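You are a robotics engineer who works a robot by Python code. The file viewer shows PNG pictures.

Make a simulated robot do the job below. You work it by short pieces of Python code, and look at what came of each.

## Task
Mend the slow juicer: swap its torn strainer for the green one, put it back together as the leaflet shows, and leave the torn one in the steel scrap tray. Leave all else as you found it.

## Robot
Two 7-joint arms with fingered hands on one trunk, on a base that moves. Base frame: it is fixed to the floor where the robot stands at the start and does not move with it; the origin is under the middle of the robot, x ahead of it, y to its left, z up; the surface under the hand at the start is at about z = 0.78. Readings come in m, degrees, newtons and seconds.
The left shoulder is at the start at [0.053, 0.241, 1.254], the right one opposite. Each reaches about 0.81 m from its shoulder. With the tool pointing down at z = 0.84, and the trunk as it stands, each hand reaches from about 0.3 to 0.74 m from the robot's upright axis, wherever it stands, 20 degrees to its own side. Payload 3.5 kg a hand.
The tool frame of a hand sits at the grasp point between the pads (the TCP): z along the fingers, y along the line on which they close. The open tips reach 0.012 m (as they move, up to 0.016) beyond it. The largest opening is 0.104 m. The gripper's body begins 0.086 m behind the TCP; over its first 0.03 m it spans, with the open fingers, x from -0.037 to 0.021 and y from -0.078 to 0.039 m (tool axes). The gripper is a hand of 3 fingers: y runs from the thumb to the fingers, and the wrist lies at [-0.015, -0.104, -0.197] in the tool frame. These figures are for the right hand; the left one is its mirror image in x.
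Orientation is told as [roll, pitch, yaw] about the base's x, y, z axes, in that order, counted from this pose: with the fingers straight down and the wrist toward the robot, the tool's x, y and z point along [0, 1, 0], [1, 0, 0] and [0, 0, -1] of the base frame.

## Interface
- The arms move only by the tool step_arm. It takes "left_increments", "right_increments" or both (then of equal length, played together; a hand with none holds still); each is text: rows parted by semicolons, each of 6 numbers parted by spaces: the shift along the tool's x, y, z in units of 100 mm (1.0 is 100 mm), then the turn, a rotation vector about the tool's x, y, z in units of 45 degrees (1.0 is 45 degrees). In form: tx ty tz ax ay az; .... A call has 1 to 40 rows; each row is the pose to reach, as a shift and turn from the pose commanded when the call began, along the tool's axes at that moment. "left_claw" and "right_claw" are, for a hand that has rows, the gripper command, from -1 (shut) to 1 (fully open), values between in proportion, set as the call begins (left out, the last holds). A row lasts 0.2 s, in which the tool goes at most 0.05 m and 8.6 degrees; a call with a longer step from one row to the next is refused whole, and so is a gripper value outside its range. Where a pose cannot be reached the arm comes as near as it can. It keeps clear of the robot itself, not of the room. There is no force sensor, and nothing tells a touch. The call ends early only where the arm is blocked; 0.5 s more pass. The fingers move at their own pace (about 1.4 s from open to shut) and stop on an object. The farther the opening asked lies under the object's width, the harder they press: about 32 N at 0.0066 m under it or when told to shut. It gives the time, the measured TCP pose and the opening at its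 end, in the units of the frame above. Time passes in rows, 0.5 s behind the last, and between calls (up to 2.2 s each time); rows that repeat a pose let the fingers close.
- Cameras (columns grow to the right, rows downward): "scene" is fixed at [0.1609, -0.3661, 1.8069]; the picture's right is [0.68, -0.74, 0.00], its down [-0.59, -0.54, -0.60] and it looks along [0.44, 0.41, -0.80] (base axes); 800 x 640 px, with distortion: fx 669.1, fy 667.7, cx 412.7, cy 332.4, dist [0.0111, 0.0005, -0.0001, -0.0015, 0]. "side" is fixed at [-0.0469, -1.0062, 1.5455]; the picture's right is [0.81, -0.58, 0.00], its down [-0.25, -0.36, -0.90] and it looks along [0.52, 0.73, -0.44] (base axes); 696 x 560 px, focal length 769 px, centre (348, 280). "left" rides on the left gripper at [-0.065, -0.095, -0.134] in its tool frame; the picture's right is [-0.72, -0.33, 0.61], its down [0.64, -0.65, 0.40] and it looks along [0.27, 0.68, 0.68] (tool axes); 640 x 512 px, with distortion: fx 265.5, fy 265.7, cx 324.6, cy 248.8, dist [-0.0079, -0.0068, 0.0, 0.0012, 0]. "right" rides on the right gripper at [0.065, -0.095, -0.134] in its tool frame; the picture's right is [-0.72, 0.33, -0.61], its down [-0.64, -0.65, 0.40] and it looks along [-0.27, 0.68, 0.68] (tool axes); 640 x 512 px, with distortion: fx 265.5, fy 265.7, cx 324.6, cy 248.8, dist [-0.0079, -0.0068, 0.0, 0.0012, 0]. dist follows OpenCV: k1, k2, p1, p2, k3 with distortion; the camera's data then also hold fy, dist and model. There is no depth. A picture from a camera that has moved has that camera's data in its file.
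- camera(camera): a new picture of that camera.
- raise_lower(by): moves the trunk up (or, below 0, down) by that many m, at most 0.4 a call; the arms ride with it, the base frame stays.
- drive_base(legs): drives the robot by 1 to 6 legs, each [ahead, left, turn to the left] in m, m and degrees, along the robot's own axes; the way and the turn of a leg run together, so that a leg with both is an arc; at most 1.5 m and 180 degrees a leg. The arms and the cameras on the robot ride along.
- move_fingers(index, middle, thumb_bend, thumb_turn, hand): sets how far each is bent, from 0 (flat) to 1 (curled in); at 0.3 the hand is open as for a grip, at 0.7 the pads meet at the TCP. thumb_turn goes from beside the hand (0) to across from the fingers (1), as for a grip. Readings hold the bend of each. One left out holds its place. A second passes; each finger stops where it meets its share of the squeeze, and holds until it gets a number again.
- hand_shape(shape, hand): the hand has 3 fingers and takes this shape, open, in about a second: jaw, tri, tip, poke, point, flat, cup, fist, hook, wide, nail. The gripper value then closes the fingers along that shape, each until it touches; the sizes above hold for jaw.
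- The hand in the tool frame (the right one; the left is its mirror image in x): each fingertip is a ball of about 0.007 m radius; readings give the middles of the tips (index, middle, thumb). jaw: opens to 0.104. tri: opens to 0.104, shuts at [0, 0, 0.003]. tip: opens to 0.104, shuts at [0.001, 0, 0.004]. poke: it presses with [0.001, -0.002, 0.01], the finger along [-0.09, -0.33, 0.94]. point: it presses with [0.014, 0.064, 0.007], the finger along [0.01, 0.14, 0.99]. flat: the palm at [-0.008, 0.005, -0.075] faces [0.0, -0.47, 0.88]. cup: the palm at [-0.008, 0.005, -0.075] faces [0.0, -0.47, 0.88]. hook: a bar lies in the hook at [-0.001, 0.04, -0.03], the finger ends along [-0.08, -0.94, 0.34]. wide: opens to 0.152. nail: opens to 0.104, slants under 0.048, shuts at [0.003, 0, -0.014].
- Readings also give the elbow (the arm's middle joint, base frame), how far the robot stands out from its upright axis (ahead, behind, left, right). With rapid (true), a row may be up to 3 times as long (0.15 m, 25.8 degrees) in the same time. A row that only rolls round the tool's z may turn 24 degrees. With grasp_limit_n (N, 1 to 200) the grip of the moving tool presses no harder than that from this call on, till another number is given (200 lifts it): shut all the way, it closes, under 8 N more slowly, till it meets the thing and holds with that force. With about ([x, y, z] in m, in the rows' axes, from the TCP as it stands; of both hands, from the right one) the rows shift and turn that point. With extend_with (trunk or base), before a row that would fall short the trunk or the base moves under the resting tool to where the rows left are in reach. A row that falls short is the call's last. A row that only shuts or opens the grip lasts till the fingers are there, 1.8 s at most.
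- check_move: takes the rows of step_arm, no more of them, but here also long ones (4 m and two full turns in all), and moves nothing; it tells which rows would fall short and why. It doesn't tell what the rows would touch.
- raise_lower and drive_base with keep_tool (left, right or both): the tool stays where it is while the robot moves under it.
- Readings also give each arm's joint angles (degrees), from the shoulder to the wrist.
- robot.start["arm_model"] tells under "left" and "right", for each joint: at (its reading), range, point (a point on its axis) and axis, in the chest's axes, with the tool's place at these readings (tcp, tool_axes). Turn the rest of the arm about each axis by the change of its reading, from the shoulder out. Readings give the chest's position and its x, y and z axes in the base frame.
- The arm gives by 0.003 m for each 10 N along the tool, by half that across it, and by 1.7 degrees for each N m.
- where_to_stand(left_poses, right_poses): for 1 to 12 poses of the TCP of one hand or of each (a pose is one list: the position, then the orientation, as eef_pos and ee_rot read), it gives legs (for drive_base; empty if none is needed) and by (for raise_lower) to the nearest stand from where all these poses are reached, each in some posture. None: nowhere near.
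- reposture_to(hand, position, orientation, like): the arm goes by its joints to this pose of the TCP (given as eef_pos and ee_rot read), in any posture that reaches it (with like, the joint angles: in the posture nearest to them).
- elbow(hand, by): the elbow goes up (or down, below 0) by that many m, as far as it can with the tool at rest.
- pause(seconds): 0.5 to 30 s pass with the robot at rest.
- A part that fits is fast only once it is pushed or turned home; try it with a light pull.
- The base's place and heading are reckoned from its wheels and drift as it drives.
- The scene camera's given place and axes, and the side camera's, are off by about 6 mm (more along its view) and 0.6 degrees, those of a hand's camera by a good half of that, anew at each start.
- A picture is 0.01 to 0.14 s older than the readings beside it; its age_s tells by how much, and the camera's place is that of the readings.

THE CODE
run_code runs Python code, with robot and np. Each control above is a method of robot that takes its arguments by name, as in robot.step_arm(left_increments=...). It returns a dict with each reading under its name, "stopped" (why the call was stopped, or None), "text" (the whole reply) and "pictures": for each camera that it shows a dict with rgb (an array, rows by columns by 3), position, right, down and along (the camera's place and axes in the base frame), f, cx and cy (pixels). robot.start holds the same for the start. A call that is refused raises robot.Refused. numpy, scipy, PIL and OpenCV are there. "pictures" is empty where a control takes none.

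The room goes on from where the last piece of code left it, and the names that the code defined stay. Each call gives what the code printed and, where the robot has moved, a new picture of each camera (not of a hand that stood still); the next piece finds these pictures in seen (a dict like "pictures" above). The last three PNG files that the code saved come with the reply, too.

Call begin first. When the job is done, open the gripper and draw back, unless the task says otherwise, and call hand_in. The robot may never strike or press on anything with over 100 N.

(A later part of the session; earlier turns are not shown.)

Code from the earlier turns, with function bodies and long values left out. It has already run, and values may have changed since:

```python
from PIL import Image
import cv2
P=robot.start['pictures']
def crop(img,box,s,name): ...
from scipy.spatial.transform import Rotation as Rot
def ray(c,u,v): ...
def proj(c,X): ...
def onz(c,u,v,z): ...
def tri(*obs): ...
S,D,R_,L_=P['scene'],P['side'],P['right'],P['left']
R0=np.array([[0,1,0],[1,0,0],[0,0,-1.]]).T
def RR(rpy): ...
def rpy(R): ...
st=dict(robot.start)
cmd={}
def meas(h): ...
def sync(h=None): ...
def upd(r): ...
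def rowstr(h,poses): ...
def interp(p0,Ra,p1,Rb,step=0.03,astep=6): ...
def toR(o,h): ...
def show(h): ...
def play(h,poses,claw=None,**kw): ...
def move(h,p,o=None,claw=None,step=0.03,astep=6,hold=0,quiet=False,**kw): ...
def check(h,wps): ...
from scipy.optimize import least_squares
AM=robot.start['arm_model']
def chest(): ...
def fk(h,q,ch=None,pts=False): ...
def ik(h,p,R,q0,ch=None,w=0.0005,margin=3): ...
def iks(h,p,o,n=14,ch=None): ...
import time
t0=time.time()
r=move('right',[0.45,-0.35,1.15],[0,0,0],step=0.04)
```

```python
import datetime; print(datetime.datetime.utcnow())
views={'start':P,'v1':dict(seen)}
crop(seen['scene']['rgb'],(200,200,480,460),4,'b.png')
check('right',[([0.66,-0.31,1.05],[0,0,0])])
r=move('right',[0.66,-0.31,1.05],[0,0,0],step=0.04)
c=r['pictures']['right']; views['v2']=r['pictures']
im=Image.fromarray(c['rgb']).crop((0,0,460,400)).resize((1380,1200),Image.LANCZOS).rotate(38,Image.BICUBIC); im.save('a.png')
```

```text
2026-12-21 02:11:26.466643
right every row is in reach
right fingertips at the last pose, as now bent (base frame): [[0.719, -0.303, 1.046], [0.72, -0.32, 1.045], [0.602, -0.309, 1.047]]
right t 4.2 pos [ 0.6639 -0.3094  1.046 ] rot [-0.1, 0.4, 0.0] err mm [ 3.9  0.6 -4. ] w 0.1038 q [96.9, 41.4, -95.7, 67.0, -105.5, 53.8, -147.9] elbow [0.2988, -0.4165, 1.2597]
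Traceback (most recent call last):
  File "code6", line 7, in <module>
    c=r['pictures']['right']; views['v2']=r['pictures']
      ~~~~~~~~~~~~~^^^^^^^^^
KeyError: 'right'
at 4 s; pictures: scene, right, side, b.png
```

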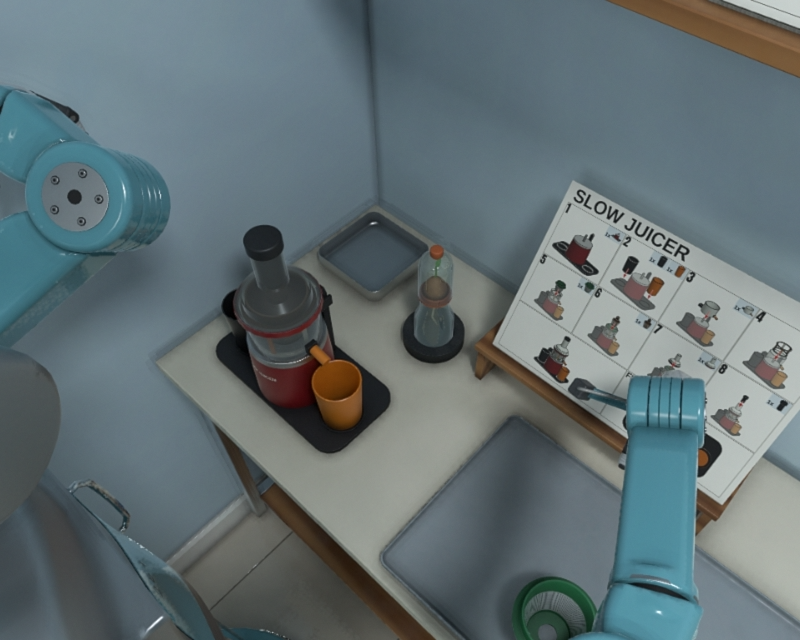

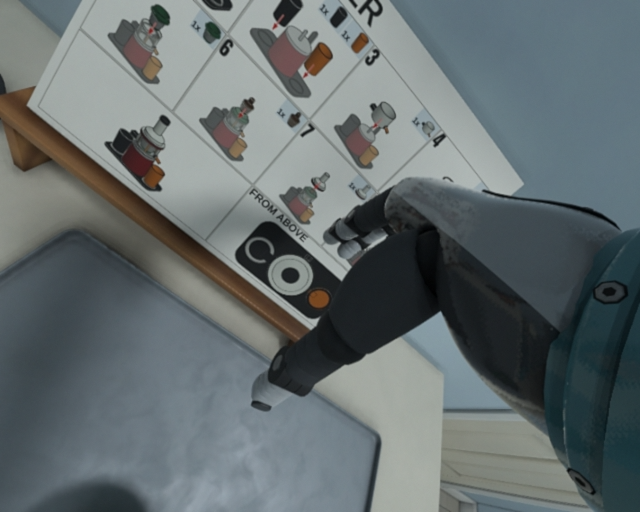

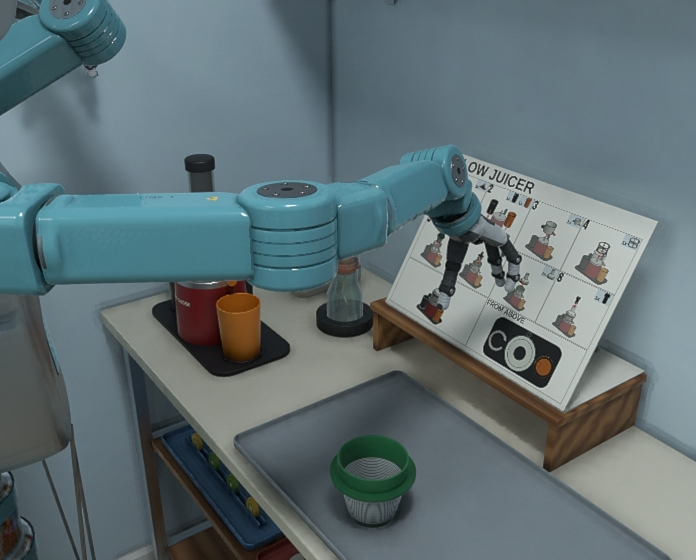

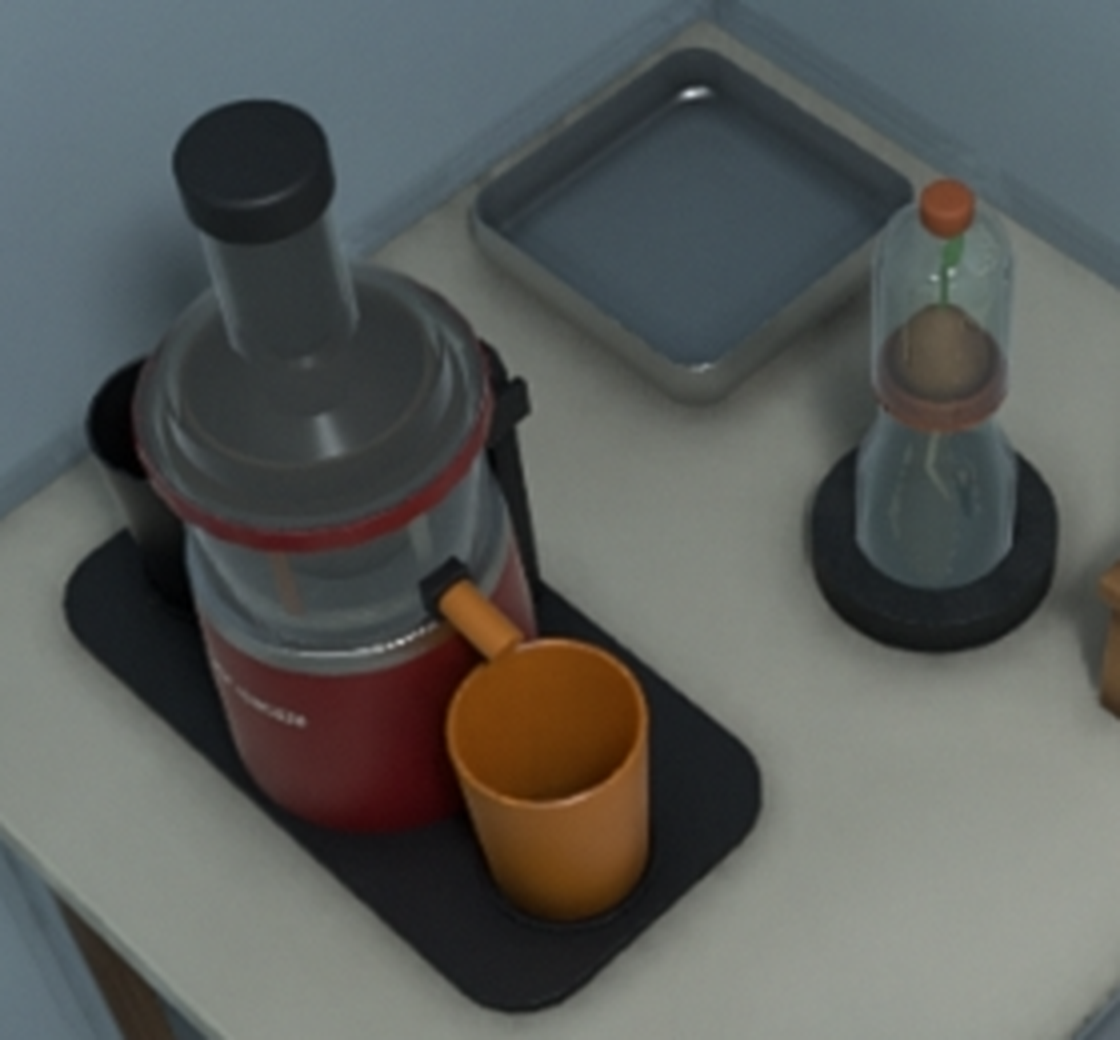

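```python
views['v2']=dict(seen)
def rect(c,o,ex,ey,W,H,ppm):
    xs,ys=np.meshgrid(np.arange(int(W*ppm))/ppm,np.arange(int(H*ppm))/ppm)
    X=np.array(o)+xs.reshape(-1,1)*np.array(ex)+ys.reshape(-1,1)*np.array(ey)
    uv=proj(c,X).astype(np.float32).reshape(xs.shape+(2,))
    return cv2.remap(c['rgb'],uv[...,0],uv[...,1],cv2.INTER_CUBIC)
TL=np.array([0.8962,-0.0155,1.1455]);BL=np.array([0.7453,-0.0147,0.8829]);ey=(BL-TL)/np.linalg.norm(BL-TL)
Image.fromarray(rect(seen['right'],TL,[0,-1,0],ey,0.43,0.31,3400)).save('a.png')
r=upd(robot.pause(seconds=1)); show('right'); print(st['chest position'],st['chest axes'])
```

```text
right t 5.2 pos [ 0.664  -0.3097  1.0462] rot [0.1, 0.0, 0.0] err mm [ 4.   0.3 -3.8] w 0.1038 q [96.9, 41.5, -95.8, 67.3, -105.9, 53.6, -147.6] elbow [0.2979, -0.4205, 1.2559]
[0.0324, -0.0007, 1.2581] [[0.996, 0.0, -0.0896], [0.0, 1.0, 0.0], [0.0896, 0.0, 0.996]]
at 5 s; pictures: scene, side, a.png
```

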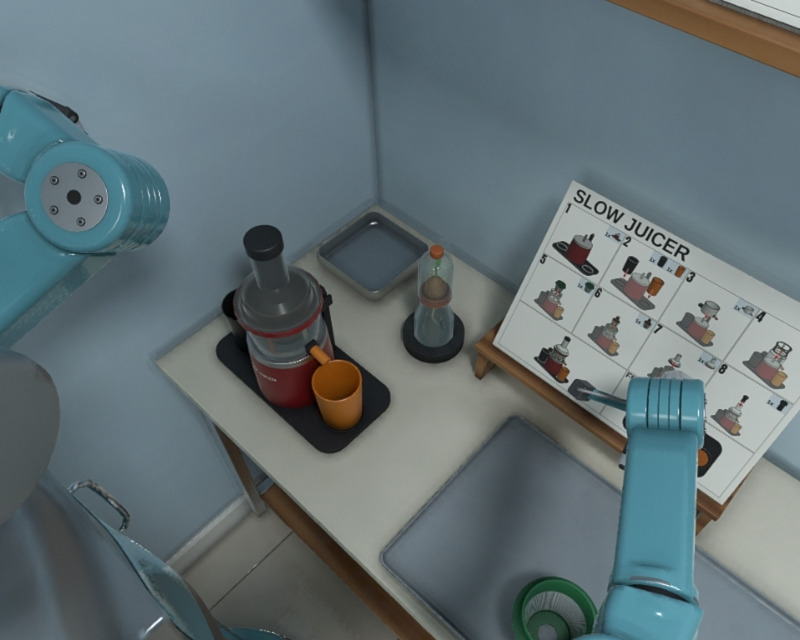

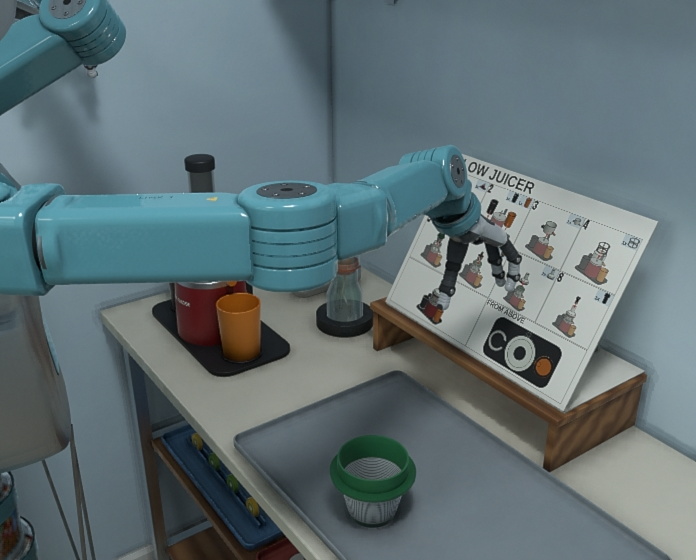

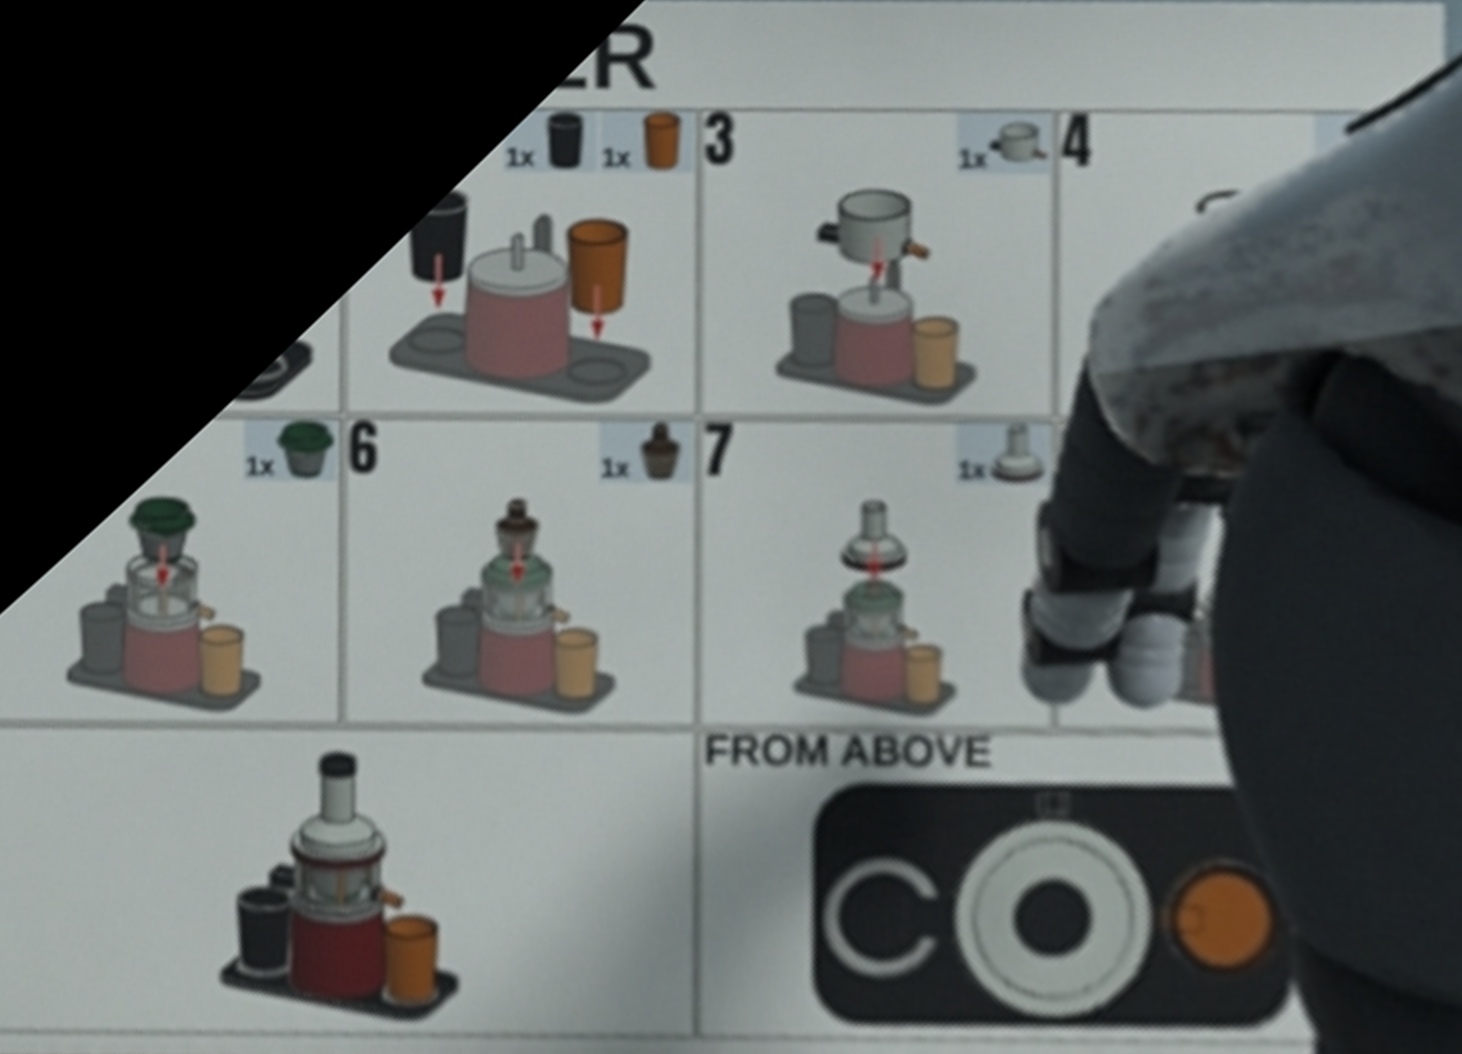

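```python
sync('right')
r=move('right',[0.45,-0.33,1.17],[0,0,0],step=0.04)
def chest_at(x,y,hd,dz=0):
    cp,cR=chest(); Rz=Rot.from_euler('z',hd,degrees=True).as_matrix()
    return np.array([x,y,0])+Rz@(cp+[0,0,dz]),Rz@cR
rg=np.array(AM['left']['range'])
for base in [(0,-0.22,0),(0.0,-0.28,0),(0.03,-0.25,-10)]:
    ch=chest_at(*base); print(base)
    q=[103,56,-111,117,-130,61,-105]
    for p,y in [([0.505,0.24,1.27],0),([0.505,0.24,1.12],0),([0.505,0.24,1.0],0),([0.52,0,1.2],-20),([0.45,-0.18,0.88],-40),([0.6,-0.18,0.88],-40),([0.58,-0.32,0.88],-45),([0.46,-0.346,0.87],-45)]:
        q,e,a=ik('left',np.array(p),RR([0,0,y]),q,ch,margin=8)
        print('  ',p,y,np.round(q),round(e,3),round(a,1),np.round(fk('left',q,ch,True)[2][3],2))
print(robot.where_to_stand(left_poses=[[0.505,0.24,1.27,0,0,0],[0.505,0.24,1.0,0,0,0],[0.46,-0.346,0.87,0,0,-45],[0.58,-0.3,0.87,0,0,-45]])['text'])
print(robot.where_to_stand(left_poses=[[0.79,0.325,0.87,0,0,20],[0.79,0.325,1.0,0,0,20]])['text'])
```

```text
right t 7.0 pos [ 0.4458 -0.3288  1.1757] rot [0.0, -0.3, 0.0] err mm [-4.2  1.2  5.7] w 0.1038 q [113.3, 76.5, -87.2, 123.4, -102.3, 79.5, -132.2] elbow [0.1417, -0.5245, 1.2945]
(0, -0.22, 0)
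   [0.505, 0.24, 1.27] 0 [ 132.   70.  -99.   85.  -90.   81. -164.] 0.002 1.2 [0.15 0.29 1.34]
   [0.505, 0.24, 1.12] 0 [ 120.   80. -108.   97.  -97.   60. -160.] 0.0 0.0 [0.13 0.31 1.29]
   [0.505, 0.24, 1.0] 0 [ 107.   79. -116.   97. -106.   41. -153.] 0.0 0.0 [0.14 0.31 1.27]
   [0.52, 0, 1.2] -20 [ 125.   53. -104.  104.  -89.   64. -147.] 0.0 0.0 [0.23 0.24 1.36]
   [0.45, -0.18, 0.88] -40 [  81.   30. -109.  106. -144.   45. -120.] 0.0 0.0 [0.31 0.15 1.19]
   [0.6, -0.18, 0.88] -40 [  83.   15. -108.   62. -101.   30. -164.] 0.0 0.0 [0.34 0.07 1.19]
   [0.58, -0.32, 0.88] -45 [  84.   -9. -117.   44.  -90.   28. -164.] 0.002 0.7 [ 0.34 -0.05  1.19]
   [0.46, -0.346, 0.87] -45 [  83.   -1. -113.   78. -134.   41. -119.] 0.0 0.0 [ 0.34 -0.01  1.19]
(0.0, -0.28, 0)
   [0.505, 0.24, 1.27] 0 [ 147.   72. -118.   84.  -90.   75. -164.] 0.015 7.9 [0.13 0.24 1.34]
   [0.505, 0.24, 1.12] 0 [ 145.   79. -139.   92.  -93.   54. -164.] 0.007 4.3 [0.12 0.25 1.31]
   [0.505, 0.24, 1.0] 0 [ 125.   78. -139.   89.  -95.   34. -164.] 0.003 2.1 [0.13 0.25 1.28]
   [0.52, 0, 1.2] -20 [ 141.   57. -125.  102.  -79.   56. -159.] 0.0 0.0 [0.19 0.2  1.38]
   [0.45, -0.18, 0.88] -40 [  89.   38. -120.  109. -146.   36. -116.] 0.0 0.0 [0.3  0.12 1.22]
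   [0.6, -0.18, 0.88] -40 [  92.   20. -125.   68.  -90.   19. -164.] 0.002 1.1 [0.34 0.04 1.23]
   [0.58, -0.32, 0.88] -45 [  87.    2. -119.   56.  -92.   25. -162.] 0.0 0.0 [ 0.35 -0.05  1.21]
   [0.46, -0.346, 0.87] -45 [  85.    9. -115.   89. -138.   40. -117.] 0.0 0.0 [ 0.34 -0.02  1.19]
(0.03, -0.25, -10)
   [0.505, 0.24, 1.27] 0 [  48.   99.  -10.   96.  -90.   86. -164.] 0.008 4.0 [0.16 0.27 1.31]
   [0.505, 0.24, 1.12] 0 [  62.  108.  -56.  107.  -90.   53. -164.] 0.002 1.5 [0.12 0.28 1.31]
   [0.505, 0.24, 1.0] 0 [  55.  105.  -71.  105.  -98.   32. -160.] 0.0 0.0 [0.14 0.28 1.3 ]
   [0.52, 0, 1.2] -20 [  91.   76.  -57.  119.  -97.   85. -147.] 0.0 0.0 [0.27 0.24 1.27]
   [0.45, -0.18, 0.88] -40 [  50.   52.  -78.  123. -153.   58. -131.] 0.0 0.0 [0.31 0.17 1.12]
   [0.6, -0.18, 0.88] -40 [  61.   41.  -75.   89. -129.   47. -157.] 0.0 0.0 [0.36 0.11 1.13]
   [0.58, -0.32, 0.88] -45 [  71.   21.  -89.   78. -131.   46. -145.] 0.0 0.0 [0.4  0.01 1.14]
   [0.46, -0.346, 0.87] -45 [  63.   21.  -89.  101. -151.   61. -125.] 0.0 0.0 [0.38 0.02 1.11]
legs: [[0.15, -0.15, 0.0]]
by: -0.1
legs: [[0.15, 0.075, 0.0]]
by: -0.1
at 7 s; pictures: scene, right, side
```

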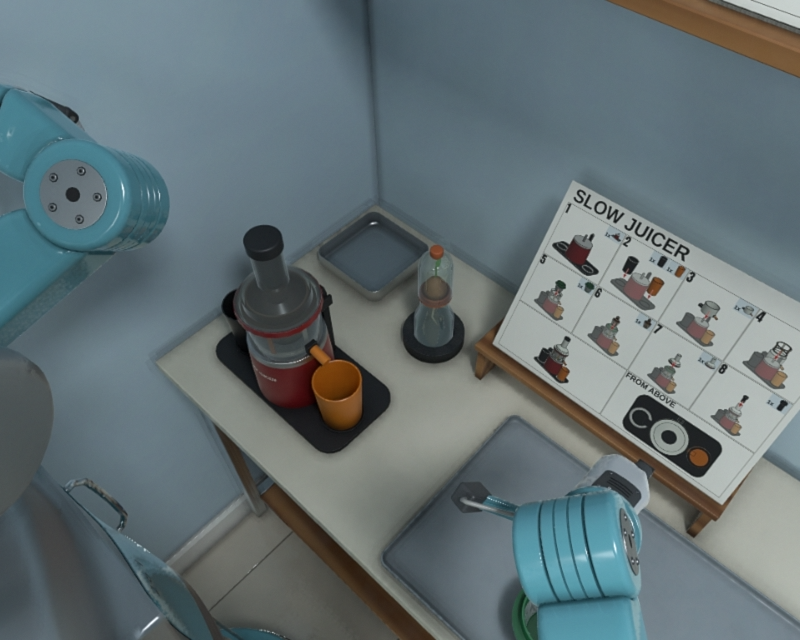

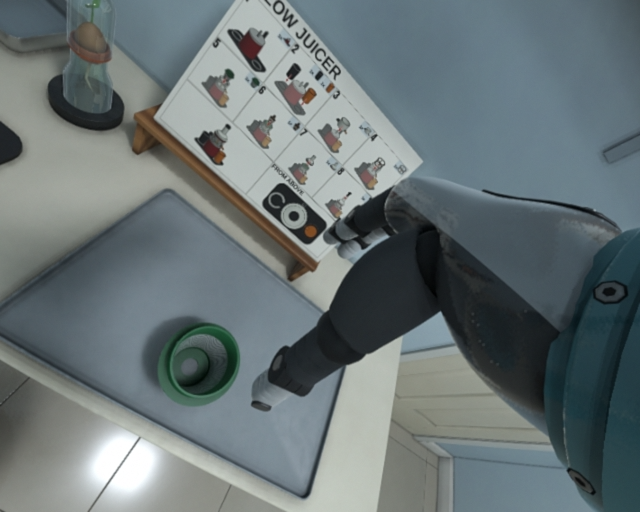

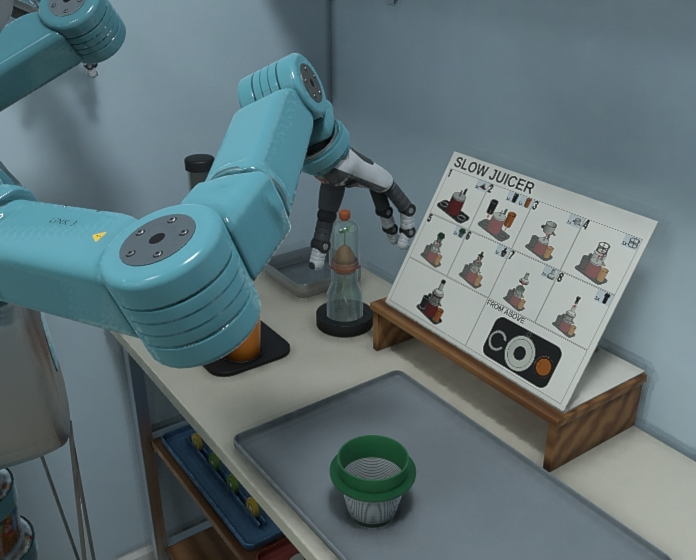

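```python
def vline(obs):
    A=[];b=[]
    for c,u,v in obs:
        o,r=ray(c,u,v); n=np.array([-r[1],r[0]]); n/=np.linalg.norm(n); A.append(n); b.append(n@o[:2])
    return np.linalg.lstsq(np.array(A),np.array(b),rcond=None)[0]
print('room corner',vline([(S,371,40),(S,377,170),(D,331,40),(D,333,200),(R_,208,10),(L_,130,42),(L_,300,185)]))
for q in [[0,15,0,90,-90,0,-90],[-10,20,20,110,-90,0,-90],[-10,20,20,110,-90,40,-90],[0,20,20,120,-100,40,-70],[0,20,0,120,-150,60,-150],[10,30,0,120,-150,80,-150]]:
    p,R,J=fk('right',q,pts=True); print(q,p,rpy(R),'elbow',J[3],'wrist',J[5])
```

```text
room corner [0.9608 0.471 ]
[0, 15, 0, 90, -90, 0, -90] [ 0.5512 -0.3323  0.9357] [153.22    55.1173 -21.1694] elbow [ 0.0534 -0.3195  0.9684] wrist [ 0.3284 -0.3268  0.9168]
[-10, 20, 20, 110, -90, 0, -90] [ 0.4804 -0.4565  1.0898] [150.0375  37.073  -34.8274] elbow [ 0.0037 -0.3538  0.9836] wrist [ 0.2749 -0.4176  1.0104]
[-10, 20, 20, 110, -90, 40, -90] [ 0.4759 -0.3206  1.024 ] [136.5896  51.5949  -8.1457] elbow [ 0.0037 -0.3538  0.9836] wrist [ 0.2749 -0.4176  1.0104]
[0, 20, 20, 120, -100, 40, -70] [ 0.4997 -0.3037  1.1502] [146.4984  43.2572  -0.9555] elbow [ 0.0526 -0.3538  0.9798] wrist [ 0.3036 -0.3967  1.0959]
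[0, 20, 0, 120, -150, 60, -150] [ 0.464  -0.2174  0.9169] [ 31.1587  -8.169  -11.2293] elbow [ 0.0541 -0.3446  0.9763] wrist [ 0.3178 -0.3054  1.0614]
[10, 30, 0, 120, -150, 80, -150] [ 0.4655 -0.2887  0.9406] [14.807  -1.4629 -9.328 ] elbow [ 0.1015 -0.3922  1.0035] wrist [ 0.3472 -0.335   1.1246]
at 7 s; pictures: none, as the robot has not moved
```

```python
views['v3']=dict(seen)
r=upd(robot.drive_base(legs=[[0,-0.30,0]])); print(r['text']); sync()
```

```text
t: 8.8
left_eef_pos: [0.3209, 0.0864, 1.2809]
left_ee_rot: [0.1, 0.0, -0.2]
left_width: 0.1036
left_shape: jaw
left_bend: [0.3, 0.3, 0.3, 0.97]
left_fingertips: [[-0.0054, 0.0581, 0.0028], [0.0107, 0.059, 0.0045], [0.0003, -0.059, 0.002]]
left_joint angles: [120.2, -23.7, 62.4, 126.7, 85.0, 114.6, 78.5]
left_elbow: [0.2998, -0.1484, 1.3955]
right_eef_pos: [0.4438, -0.6232, 1.1754]
right_ee_rot: [0.2, -0.1, -0.3]
right_width: 0.1038
right_shape: jaw
right_bend: [0.3, 0.3, 0.3, 0.97]
right_fingertips: [[0.0058, 0.0581, 0.0029], [-0.0105, 0.0583, 0.0042], [0.0, -0.0592, 0.002]]
right_joint angles: [113.3, 76.5, -87.2, 123.2, -102.1, 79.6, -132.3]
right_elbow: [0.1438, -0.8181, 1.2961]
trunk travel left (down, up): [-0.358, 0.397]
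robot x, y, heading: [-0.0026, -0.2936, -0.2]
stands out: [0.521, 0.24, 0.436, 0.594]
chest position: [0.0305, -0.2919, 1.2637]
chest axes: [[0.9963, -0.0038, -0.086], [0.004, 1.0, 0.0016], [0.086, -0.002, 0.9963]]
at 9 s; pictures: scene, right, left, side
```

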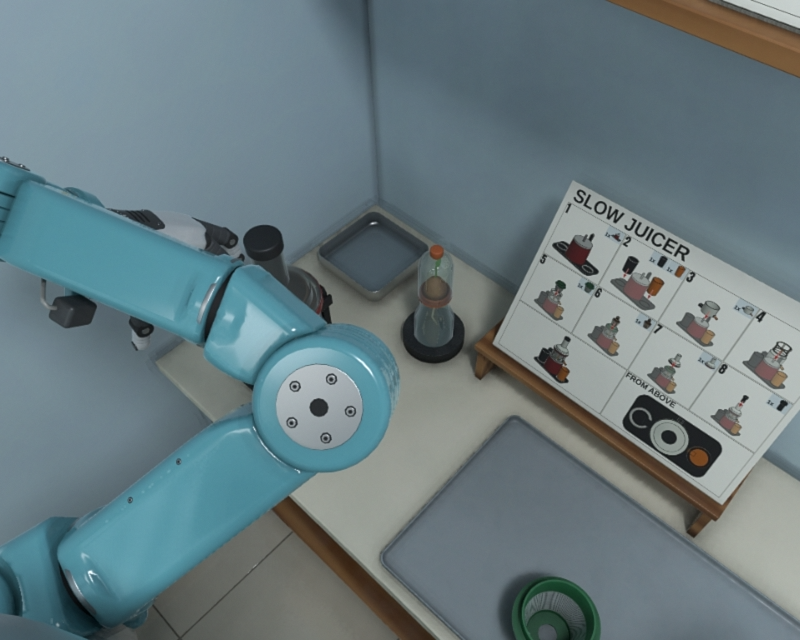

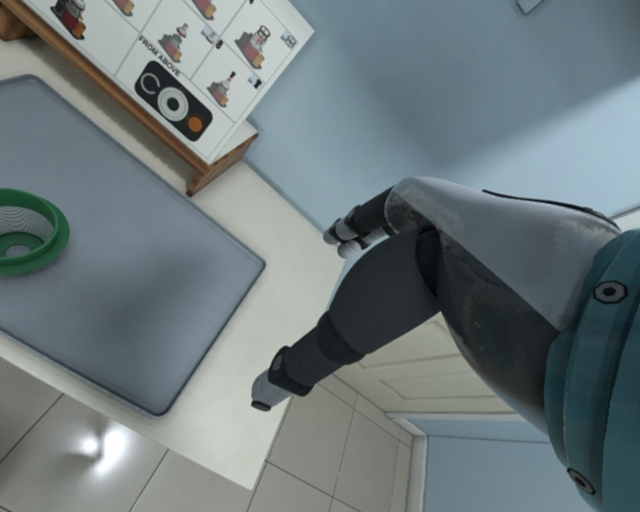

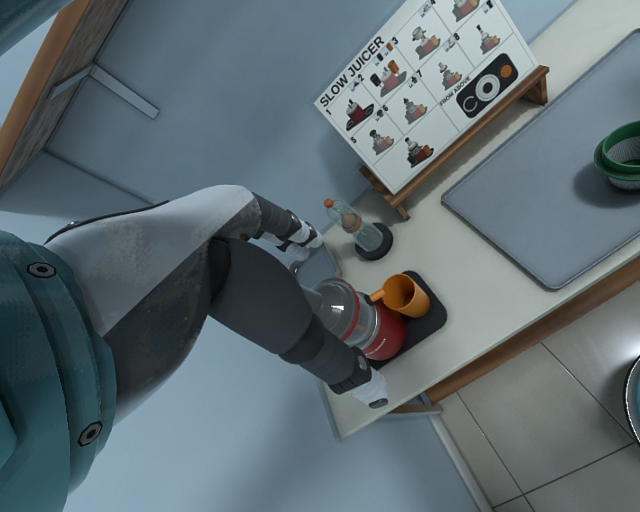

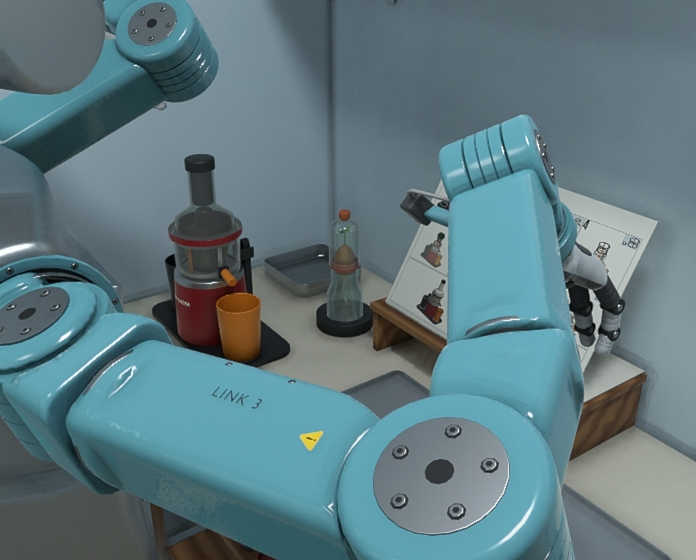

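```python
views['v4']=dict(seen)
qa=np.array(st['left_joint angles'])
tgt=np.array([0.40,-0.02,1.30])
for like in [[130,55,-100,110,88,-80,50],[130,55,-100,110,-92,80,-126],[100,50,-60,110,70,-100,50]]:
    qb,e,a=ik('left',tgt,RR([0,0,0]),like); print('goal',np.round(qb),e,a)
    for s in np.linspace(0,1,9):
        p,R,J=fk('left',qa+(qb-qa)*s,pts=True); print('   ',np.round(p,2),'z',np.round(R[:,2],1),'elbow',np.round(J[3],2),'wrist',np.round(J[5],2))
print('shelf',tri((L_,110,25),(seen['left'],46,150)) )
```

```text
goal [142.  64. -94. 120.  96. -93.  55.] 1.5143785670259664e-07 2.1493571882798813e-05
    [0.32 0.09 1.28] z [-0.  0. -1.] elbow [ 0.3  -0.15  1.4 ] wrist [0.22 0.1  1.48]
    [0.21 0.24 1.38] z [-0.1  0.5 -0.8] elbow [ 0.3  -0.1   1.42] wrist [0.13 0.09 1.53]
    [0.01 0.26 1.5 ] z [-0.6  0.6 -0.5] elbow [ 0.3  -0.05  1.44] wrist [0.07 0.05 1.56]
    [-0.15  0.11  1.59] z [-0.9  0.2 -0.3] elbow [ 0.28 -0.    1.45] wrist [ 0.04 -0.01  1.58]
    [-0.16 -0.12  1.64] z [-0.9 -0.5 -0.2] elbow [0.27 0.05 1.45] wrist [ 0.05 -0.06  1.59]
    [-0.01 -0.29  1.63] z [-0.3 -0.9 -0.3] elbow [0.24 0.09 1.45] wrist [ 0.09 -0.1   1.59]
    [ 0.21 -0.32  1.56] z [ 0.2 -0.8 -0.5] elbow [0.22 0.13 1.43] wrist [ 0.16 -0.1   1.58]
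    [ 0.38 -0.2   1.43] z [ 0.4 -0.4 -0.9] elbow [0.19 0.17 1.41] wrist [ 0.23 -0.07  1.55]
    [ 0.4  -0.02  1.3 ] z [-0.  0. -1.] elbow [0.16 0.21 1.38] wrist [ 0.3 -0.   1.5]
goal [ 142.   64.  -94.  120.  -84.   93. -125.] 1.454338094508216e-07 1.2302673203975801e-05
    [0.32 0.09 1.28] z [-0.  0. -1.] elbow [ 0.3  -0.15  1.4 ] wrist [0.22 0.1  1.48]
    [0.19 0.14 1.32] z [-0.2  0.3 -0.9] elbow [ 0.31 -0.1   1.42] wrist [0.13 0.09 1.53]
    [0.06 0.11 1.35] z [-0.5  0.3 -0.8] elbow [ 0.3  -0.05  1.44] wrist [0.07 0.05 1.56]
    [-0.02  0.02  1.37] z [-0.7  0.2 -0.7] elbow [ 0.28 -0.    1.45] wrist [ 0.04 -0.01  1.58]
    [-0.02 -0.09  1.38] z [-0.7 -0.1 -0.7] elbow [0.27 0.05 1.45] wrist [ 0.05 -0.06  1.59]
    [ 0.05 -0.17  1.38] z [-0.6 -0.3 -0.7] elbow [0.24 0.09 1.45] wrist [ 0.09 -0.1   1.59]
    [ 0.17 -0.2   1.37] z [-0.4 -0.3 -0.8] elbow [0.22 0.13 1.43] wrist [ 0.16 -0.1   1.58]
    [ 0.31 -0.14  1.35] z [-0.2 -0.3 -0.9] elbow [0.19 0.17 1.41] wrist [ 0.23 -0.07  1.55]
    [ 0.4  -0.02  1.3 ] z [-0.  0. -1.] elbow [0.16 0.21 1.38] wrist [ 0.3 -0.   1.5]
goal [ 108.   59.  -52.  120.   87. -111.   56.] 1.7792134153424376e-07 1.5381838075624755e-05
    [0.32 0.09 1.28] z [-0.  0. -1.] elbow [ 0.3  -0.15  1.4 ] wrist [0.22 0.1  1.48]
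    [0.22 0.24 1.34] z [-0.2  0.5 -0.9] elbow [ 0.32 -0.1   1.4 ] wrist [0.17 0.11 1.51]
    [0.06 0.29 1.45] z [-0.7  0.6 -0.5] elbow [ 0.32 -0.05  1.4 ] wrist [0.13 0.09 1.54]
    [-0.07  0.19  1.59] z [-1.   0.2 -0.1] elbow [ 0.32 -0.    1.39] wrist [0.11 0.06 1.56]
    [-0.09 -0.    1.68] z [-0.9 -0.5  0.1] elbow [0.31 0.04 1.38] wrist [0.11 0.02 1.57]
    [ 0.04 -0.18  1.69] z [-0.4 -0.9  0. ] elbow [0.3  0.09 1.37] wrist [ 0.14 -0.01  1.58]
    [ 0.24 -0.24  1.6 ] z [ 0.2 -0.9 -0.4] elbow [0.28 0.13 1.35] wrist [ 0.18 -0.03  1.57]
    [ 0.38 -0.17  1.44] z [ 0.3 -0.5 -0.8] elbow [0.25 0.16 1.34] wrist [ 0.24 -0.03  1.54]
    [ 0.4  -0.02  1.3 ] z [-0.  0. -1.] elbow [0.22 0.2  1.32] wrist [ 0.3 -0.   1.5]
shelf (array([0.9434, 0.4656, 1.4961]), [0.0047, 0.0047])
at 9 s; pictures: none, as the robot has not moved
```

```python
try:
    r=upd(robot.reposture_to(hand='left',position=[0.44,-0.05,1.28],orientation=[0,0,0],like=[135,55,-98,112,92,-85,50])); print(r['text'])
except robot.Refused as e: print('refused',e)
sync()
```

```text
refused it found no way there; nothing moved
at 9 s; pictures: scene, side
```

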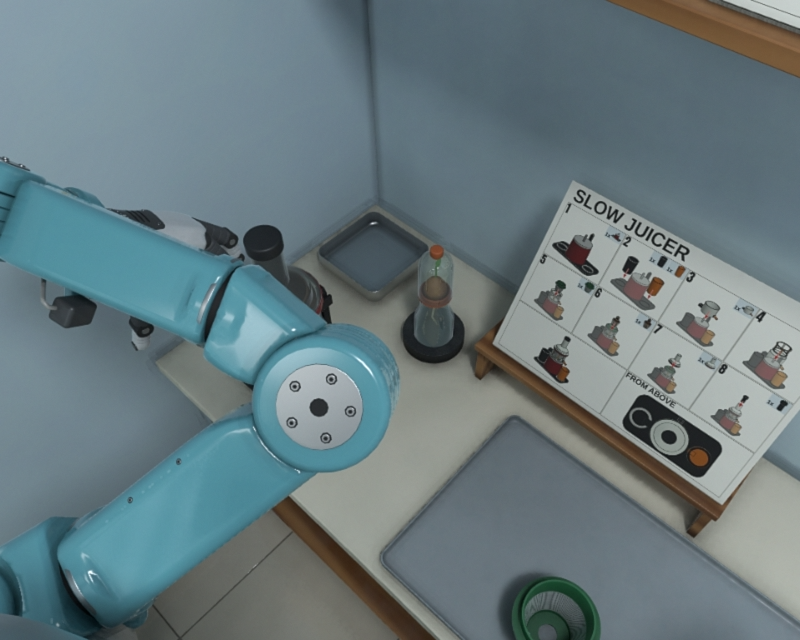

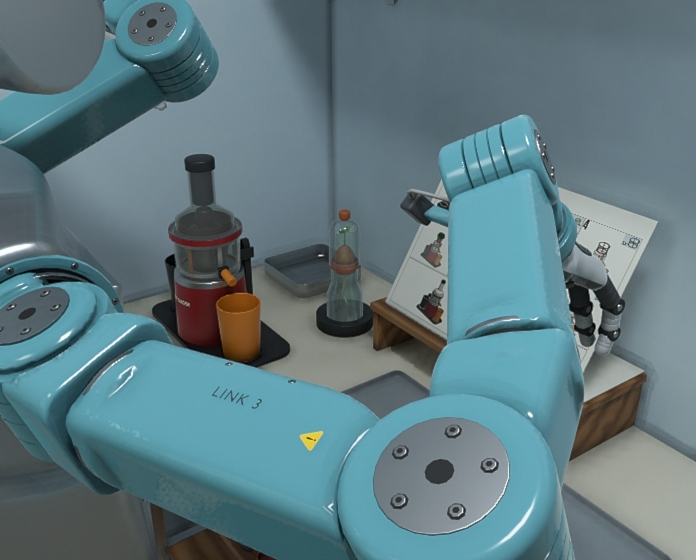

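```python
W=[qa,[98,-17,48,114,85,80,75],[76,-6,25,104,85,40,70],[66,10,0,100,85,0,65],[74,28,-30,102,85,-35,60],[95,42,-62,104,85,-60,55],[120,52,-92,104,88,-72,45]]
for i in range(len(W)-1):
    for s in [0.5,1]:
        q=np.array(W[i])+(np.array(W[i+1])-np.array(W[i]))*s
        p,R,J=fk('left',q,pts=True); print(i,s,np.round(p,2),'z',np.round(R[:,2],1),'elbow',np.round(J[3],2),'wrist',np.round(J[5],2),'cam',np.round(p+R@[-0.065,-0.095,-0.134],2))
```

```text
0 0.5 [0.31 0.18 1.28] z [-0.3  0.4 -0.9] elbow [ 0.33 -0.14  1.35] wrist [0.26 0.1  1.48] cam [0.26 0.05 1.39]
0 1 [0.3  0.25 1.32] z [-0.5  0.7 -0.5] elbow [ 0.34 -0.12  1.3 ] wrist [0.31 0.09 1.47] cam [0.29 0.09 1.37]
1 0.5 [0.3  0.29 1.43] z [-0.6  0.8  0. ] elbow [ 0.35 -0.1   1.24] wrist [0.35 0.08 1.47] cam [0.3  0.12 1.39]
1 1 [0.36 0.25 1.53] z [-0.5  0.6  0.6] elbow [ 0.34 -0.07  1.19] wrist [0.4  0.05 1.44] cam [0.33 0.12 1.41]
2 0.5 [0.41 0.13 1.62] z [-0.4  0.1  0.9] elbow [ 0.34 -0.04  1.17] wrist [0.42 0.02 1.43] cam [0.35 0.09 1.46]
2 1 [ 0.48 -0.02  1.62] z [-0.2 -0.4  0.9] elbow [0.33 0.   1.14] wrist [ 0.44 -0.    1.4 ] cam [0.39 0.04 1.48]
3 0.5 [ 0.48 -0.18  1.58] z [-0.2 -0.8  0.5] elbow [0.32 0.04 1.17] wrist [ 0.44 -0.04  1.41] cam [ 0.39 -0.05  1.5 ]
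3 1 [ 0.5  -0.27  1.46] z [-0.1 -1.  -0. ] elbow [0.32 0.08 1.19] wrist [ 0.44 -0.06  1.4 ] cam [ 0.4  -0.12  1.47]
4 0.5 [ 0.5  -0.29  1.37] z [-0.1 -0.9 -0.5] elbow [0.31 0.1  1.24] wrist [ 0.43 -0.08  1.41] cam [ 0.4  -0.17  1.45]
4 1 [ 0.51 -0.24  1.28] z [-0.  -0.6 -0.8] elbow [0.29 0.13 1.28] wrist [ 0.43 -0.08  1.41] cam [ 0.4  -0.18  1.4 ]
5 0.5 [ 0.52 -0.18  1.25] z [-0.  -0.3 -0.9] elbow [0.27 0.15 1.32] wrist [ 0.42 -0.06  1.42] cam [ 0.41 -0.16  1.38]
5 1 [ 0.52 -0.09  1.23] z [-0.  -0.1 -1. ] elbow [0.24 0.17 1.35] wrist [ 0.42 -0.03  1.42] cam [ 0.41 -0.12  1.37]
at 9 s; pictures: none, as the robot has not moved
```

```python
def gojoint(h,q):
    p,R=fk(h,q)
    r=upd(robot.reposture_to(hand=h,position=[float(x) for x in p],orientation=[float(x) for x in rpy(R)],like=[float(x) for x in q])); sync(h); show(h); return r
for q in W[1:]:
    try:
        r=gojoint('left',q)
        if r['stopped'] or np.abs(np.array(st['left_joint angles'])-q).max()>30: print('deviates'); break
    except robot.Refused as e: print('refused',q,e); break
```

```text
refused [98, -17, 48, 114, 85, 80, 75] it found no way there; nothing moved
at 9 s; pictures: scene, side
```

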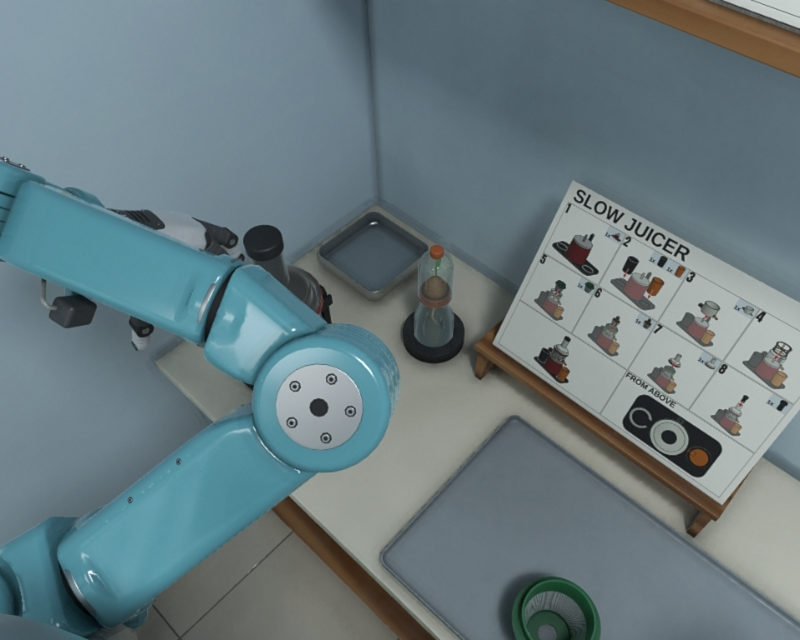

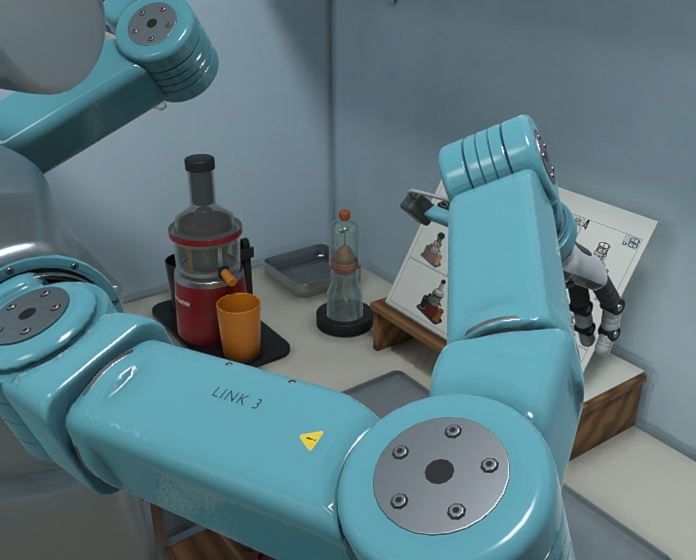

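```python
def jpath(h,qb,n):
    qa=np.array(st[h+'_joint angles']); return [fk(h,qa+(np.array(qb)-qa)*i/n) for i in range(1,n+1)]
ps=jpath('left',[104,-14,50,116,85,90,76],8)
print(robot.check_move(left_increments=rowstr('left',ps))['text'])
r=play('left',ps); show('left')
```

```text
every row is in reach
left fingertips at the last pose, as now bent (base frame): [[0.335, 0.258, 1.279], [0.334, 0.272, 1.288], [0.23, 0.222, 1.316]]
left t 10.9 pos [0.2857 0.2377 1.3009] rot [38.7, 16.5, 20.9] err mm [ 2.2 -0.8 -1. ] w 0.1036 q [92.1, -0.9, 35.5, 115.4, 95.4, 109.4, 76.5] elbow [0.3539, -0.0408, 1.2719]
at 11 s; pictures: scene, left, side
```

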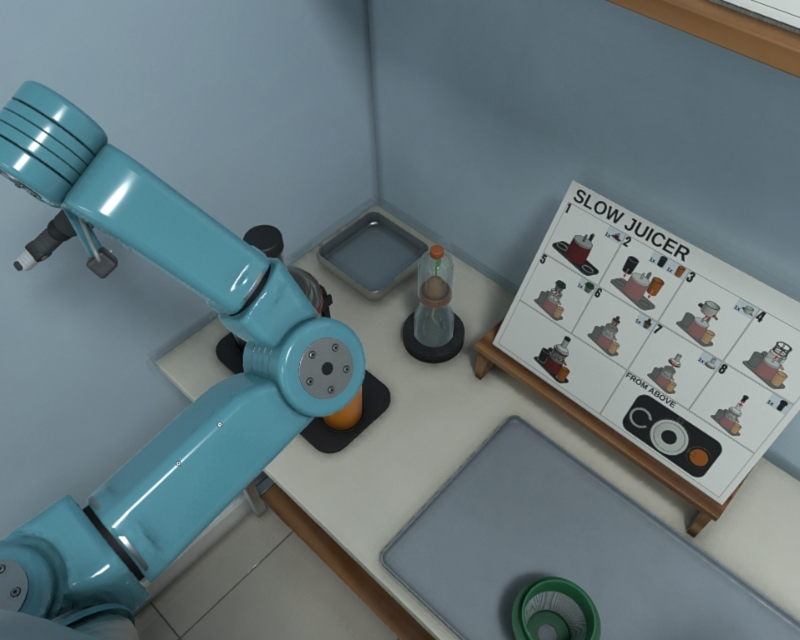

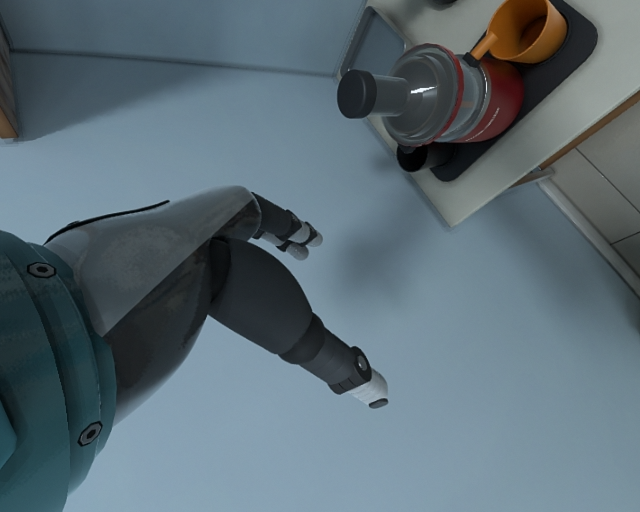

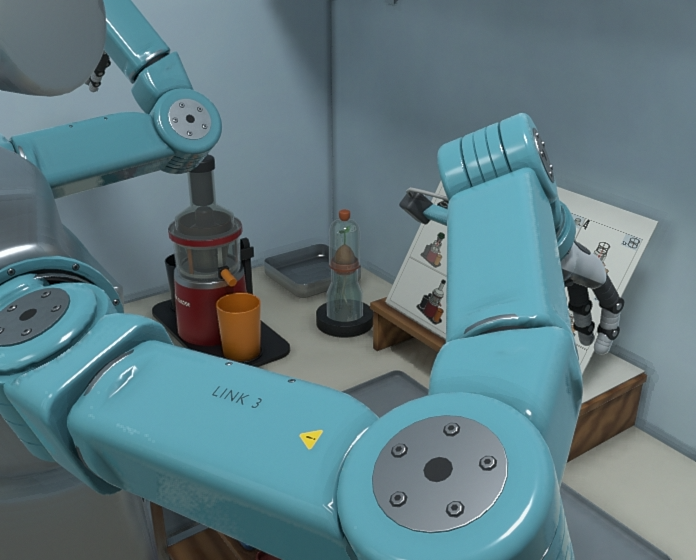

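```python
views['v5']=dict(seen)
for q in [[78,0,20,104,88,55,72]]+W[3:]:
    try:
        r=gojoint('left',q)
        if r['stopped'] or np.abs(np.array(st['left_joint angles'])-q).max()>30: print('deviates'); break
    except robot.Refused as e: print('refused',q,e); break
```

```text
left t 13.1 pos [0.3312 0.2593 1.5177] rot [116.5, 7.3, 47.4] err mm [0. 0. 0.] w 0.1036 q [79.3, 46.4, -24.3, 103.7, 123.7, 103.7, 86.3] elbow [0.2694, 0.1574, 1.2302]
deviates
at 13 s; pictures: scene, left, side
```

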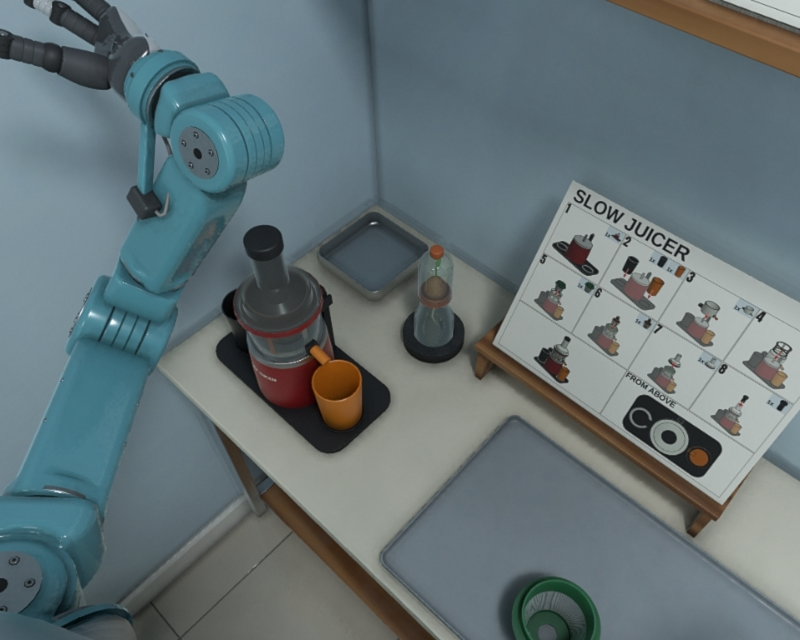

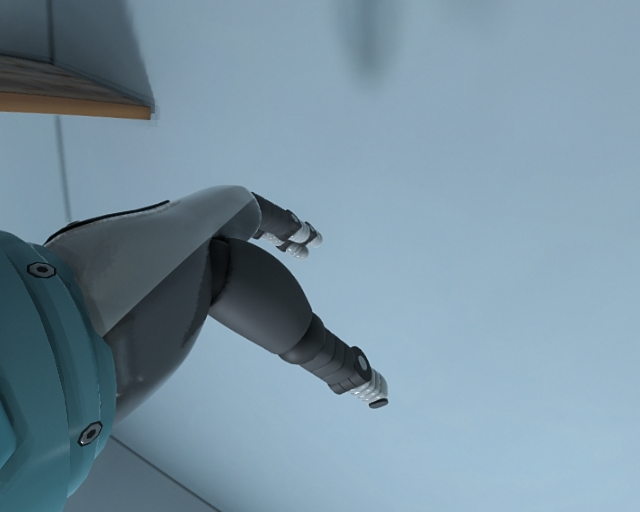

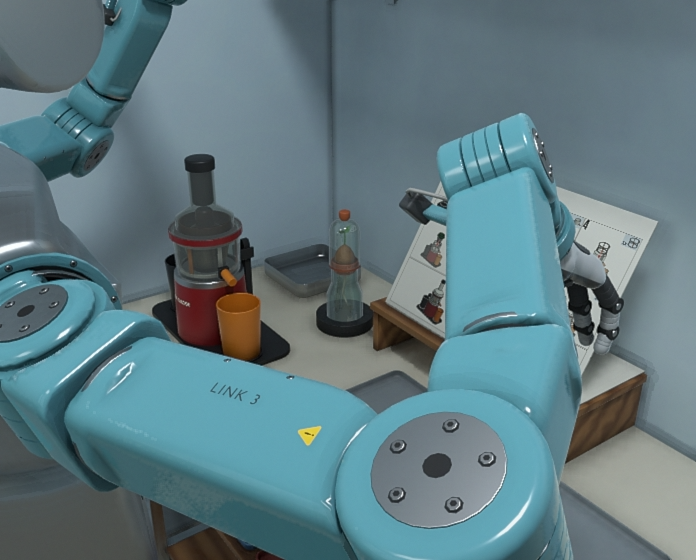

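```python
for q in [[80,46,-40,104,105,25,75],[88,46,-55,104,92,-45,60],[120,52,-92,104,88,-72,45]]:
    p,R,J=fk('left',q,pts=True); print('goal',np.round(p,2),'elbow',np.round(J[3],2),'wrist',np.round(J[5],2))
    try:
        r=gojoint('left',q)
        if r['stopped'] or np.abs(np.array(st['left_joint angles'])-q).max()>60: print('deviates'); break
    except robot.Refused as e: print('refused',q,e); break
```

```text
goal [ 0.47 -0.07  1.61] elbow [0.27 0.15 1.23] wrist [ 0.43 -0.    1.41]
left t 15.1 pos [ 0.4691 -0.0723  1.613 ] rot [-150.8, -26.6, 22.7] err mm [0. 0. 0.] w 0.1038 q [95.1, 53.5, -62.0, 103.8, 108.5, 37.4, 82.0] elbow [0.2502, 0.1756, 1.2759]
goal [ 0.52 -0.24  1.33] elbow [0.28 0.15 1.25] wrist [ 0.43 -0.04  1.39]
left t 17.2 pos [ 0.5161 -0.2362  1.3311] rot [-59.0, -13.9, -11.6] err mm [0. 0. 0.] w 0.1038 q [96.9, 49.1, -66.8, 104.1, 97.2, -38.2, 59.9] elbow [0.2719, 0.1627, 1.2799]
goal [ 0.52 -0.09  1.22] elbow [0.24 0.17 1.35] wrist [ 0.42 -0.03  1.42]
left t 18.6 pos [ 0.5191 -0.0885  1.2262] rot [-6.0, -0.3, -12.1] err mm [0. 0. 0.] w 0.1038 q [117.5, 52.1, -88.3, 103.7, 87.2, -73.8, 44.5] elbow [0.2466, 0.1672, 1.3356]
at 19 s; pictures: scene, left, side
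```

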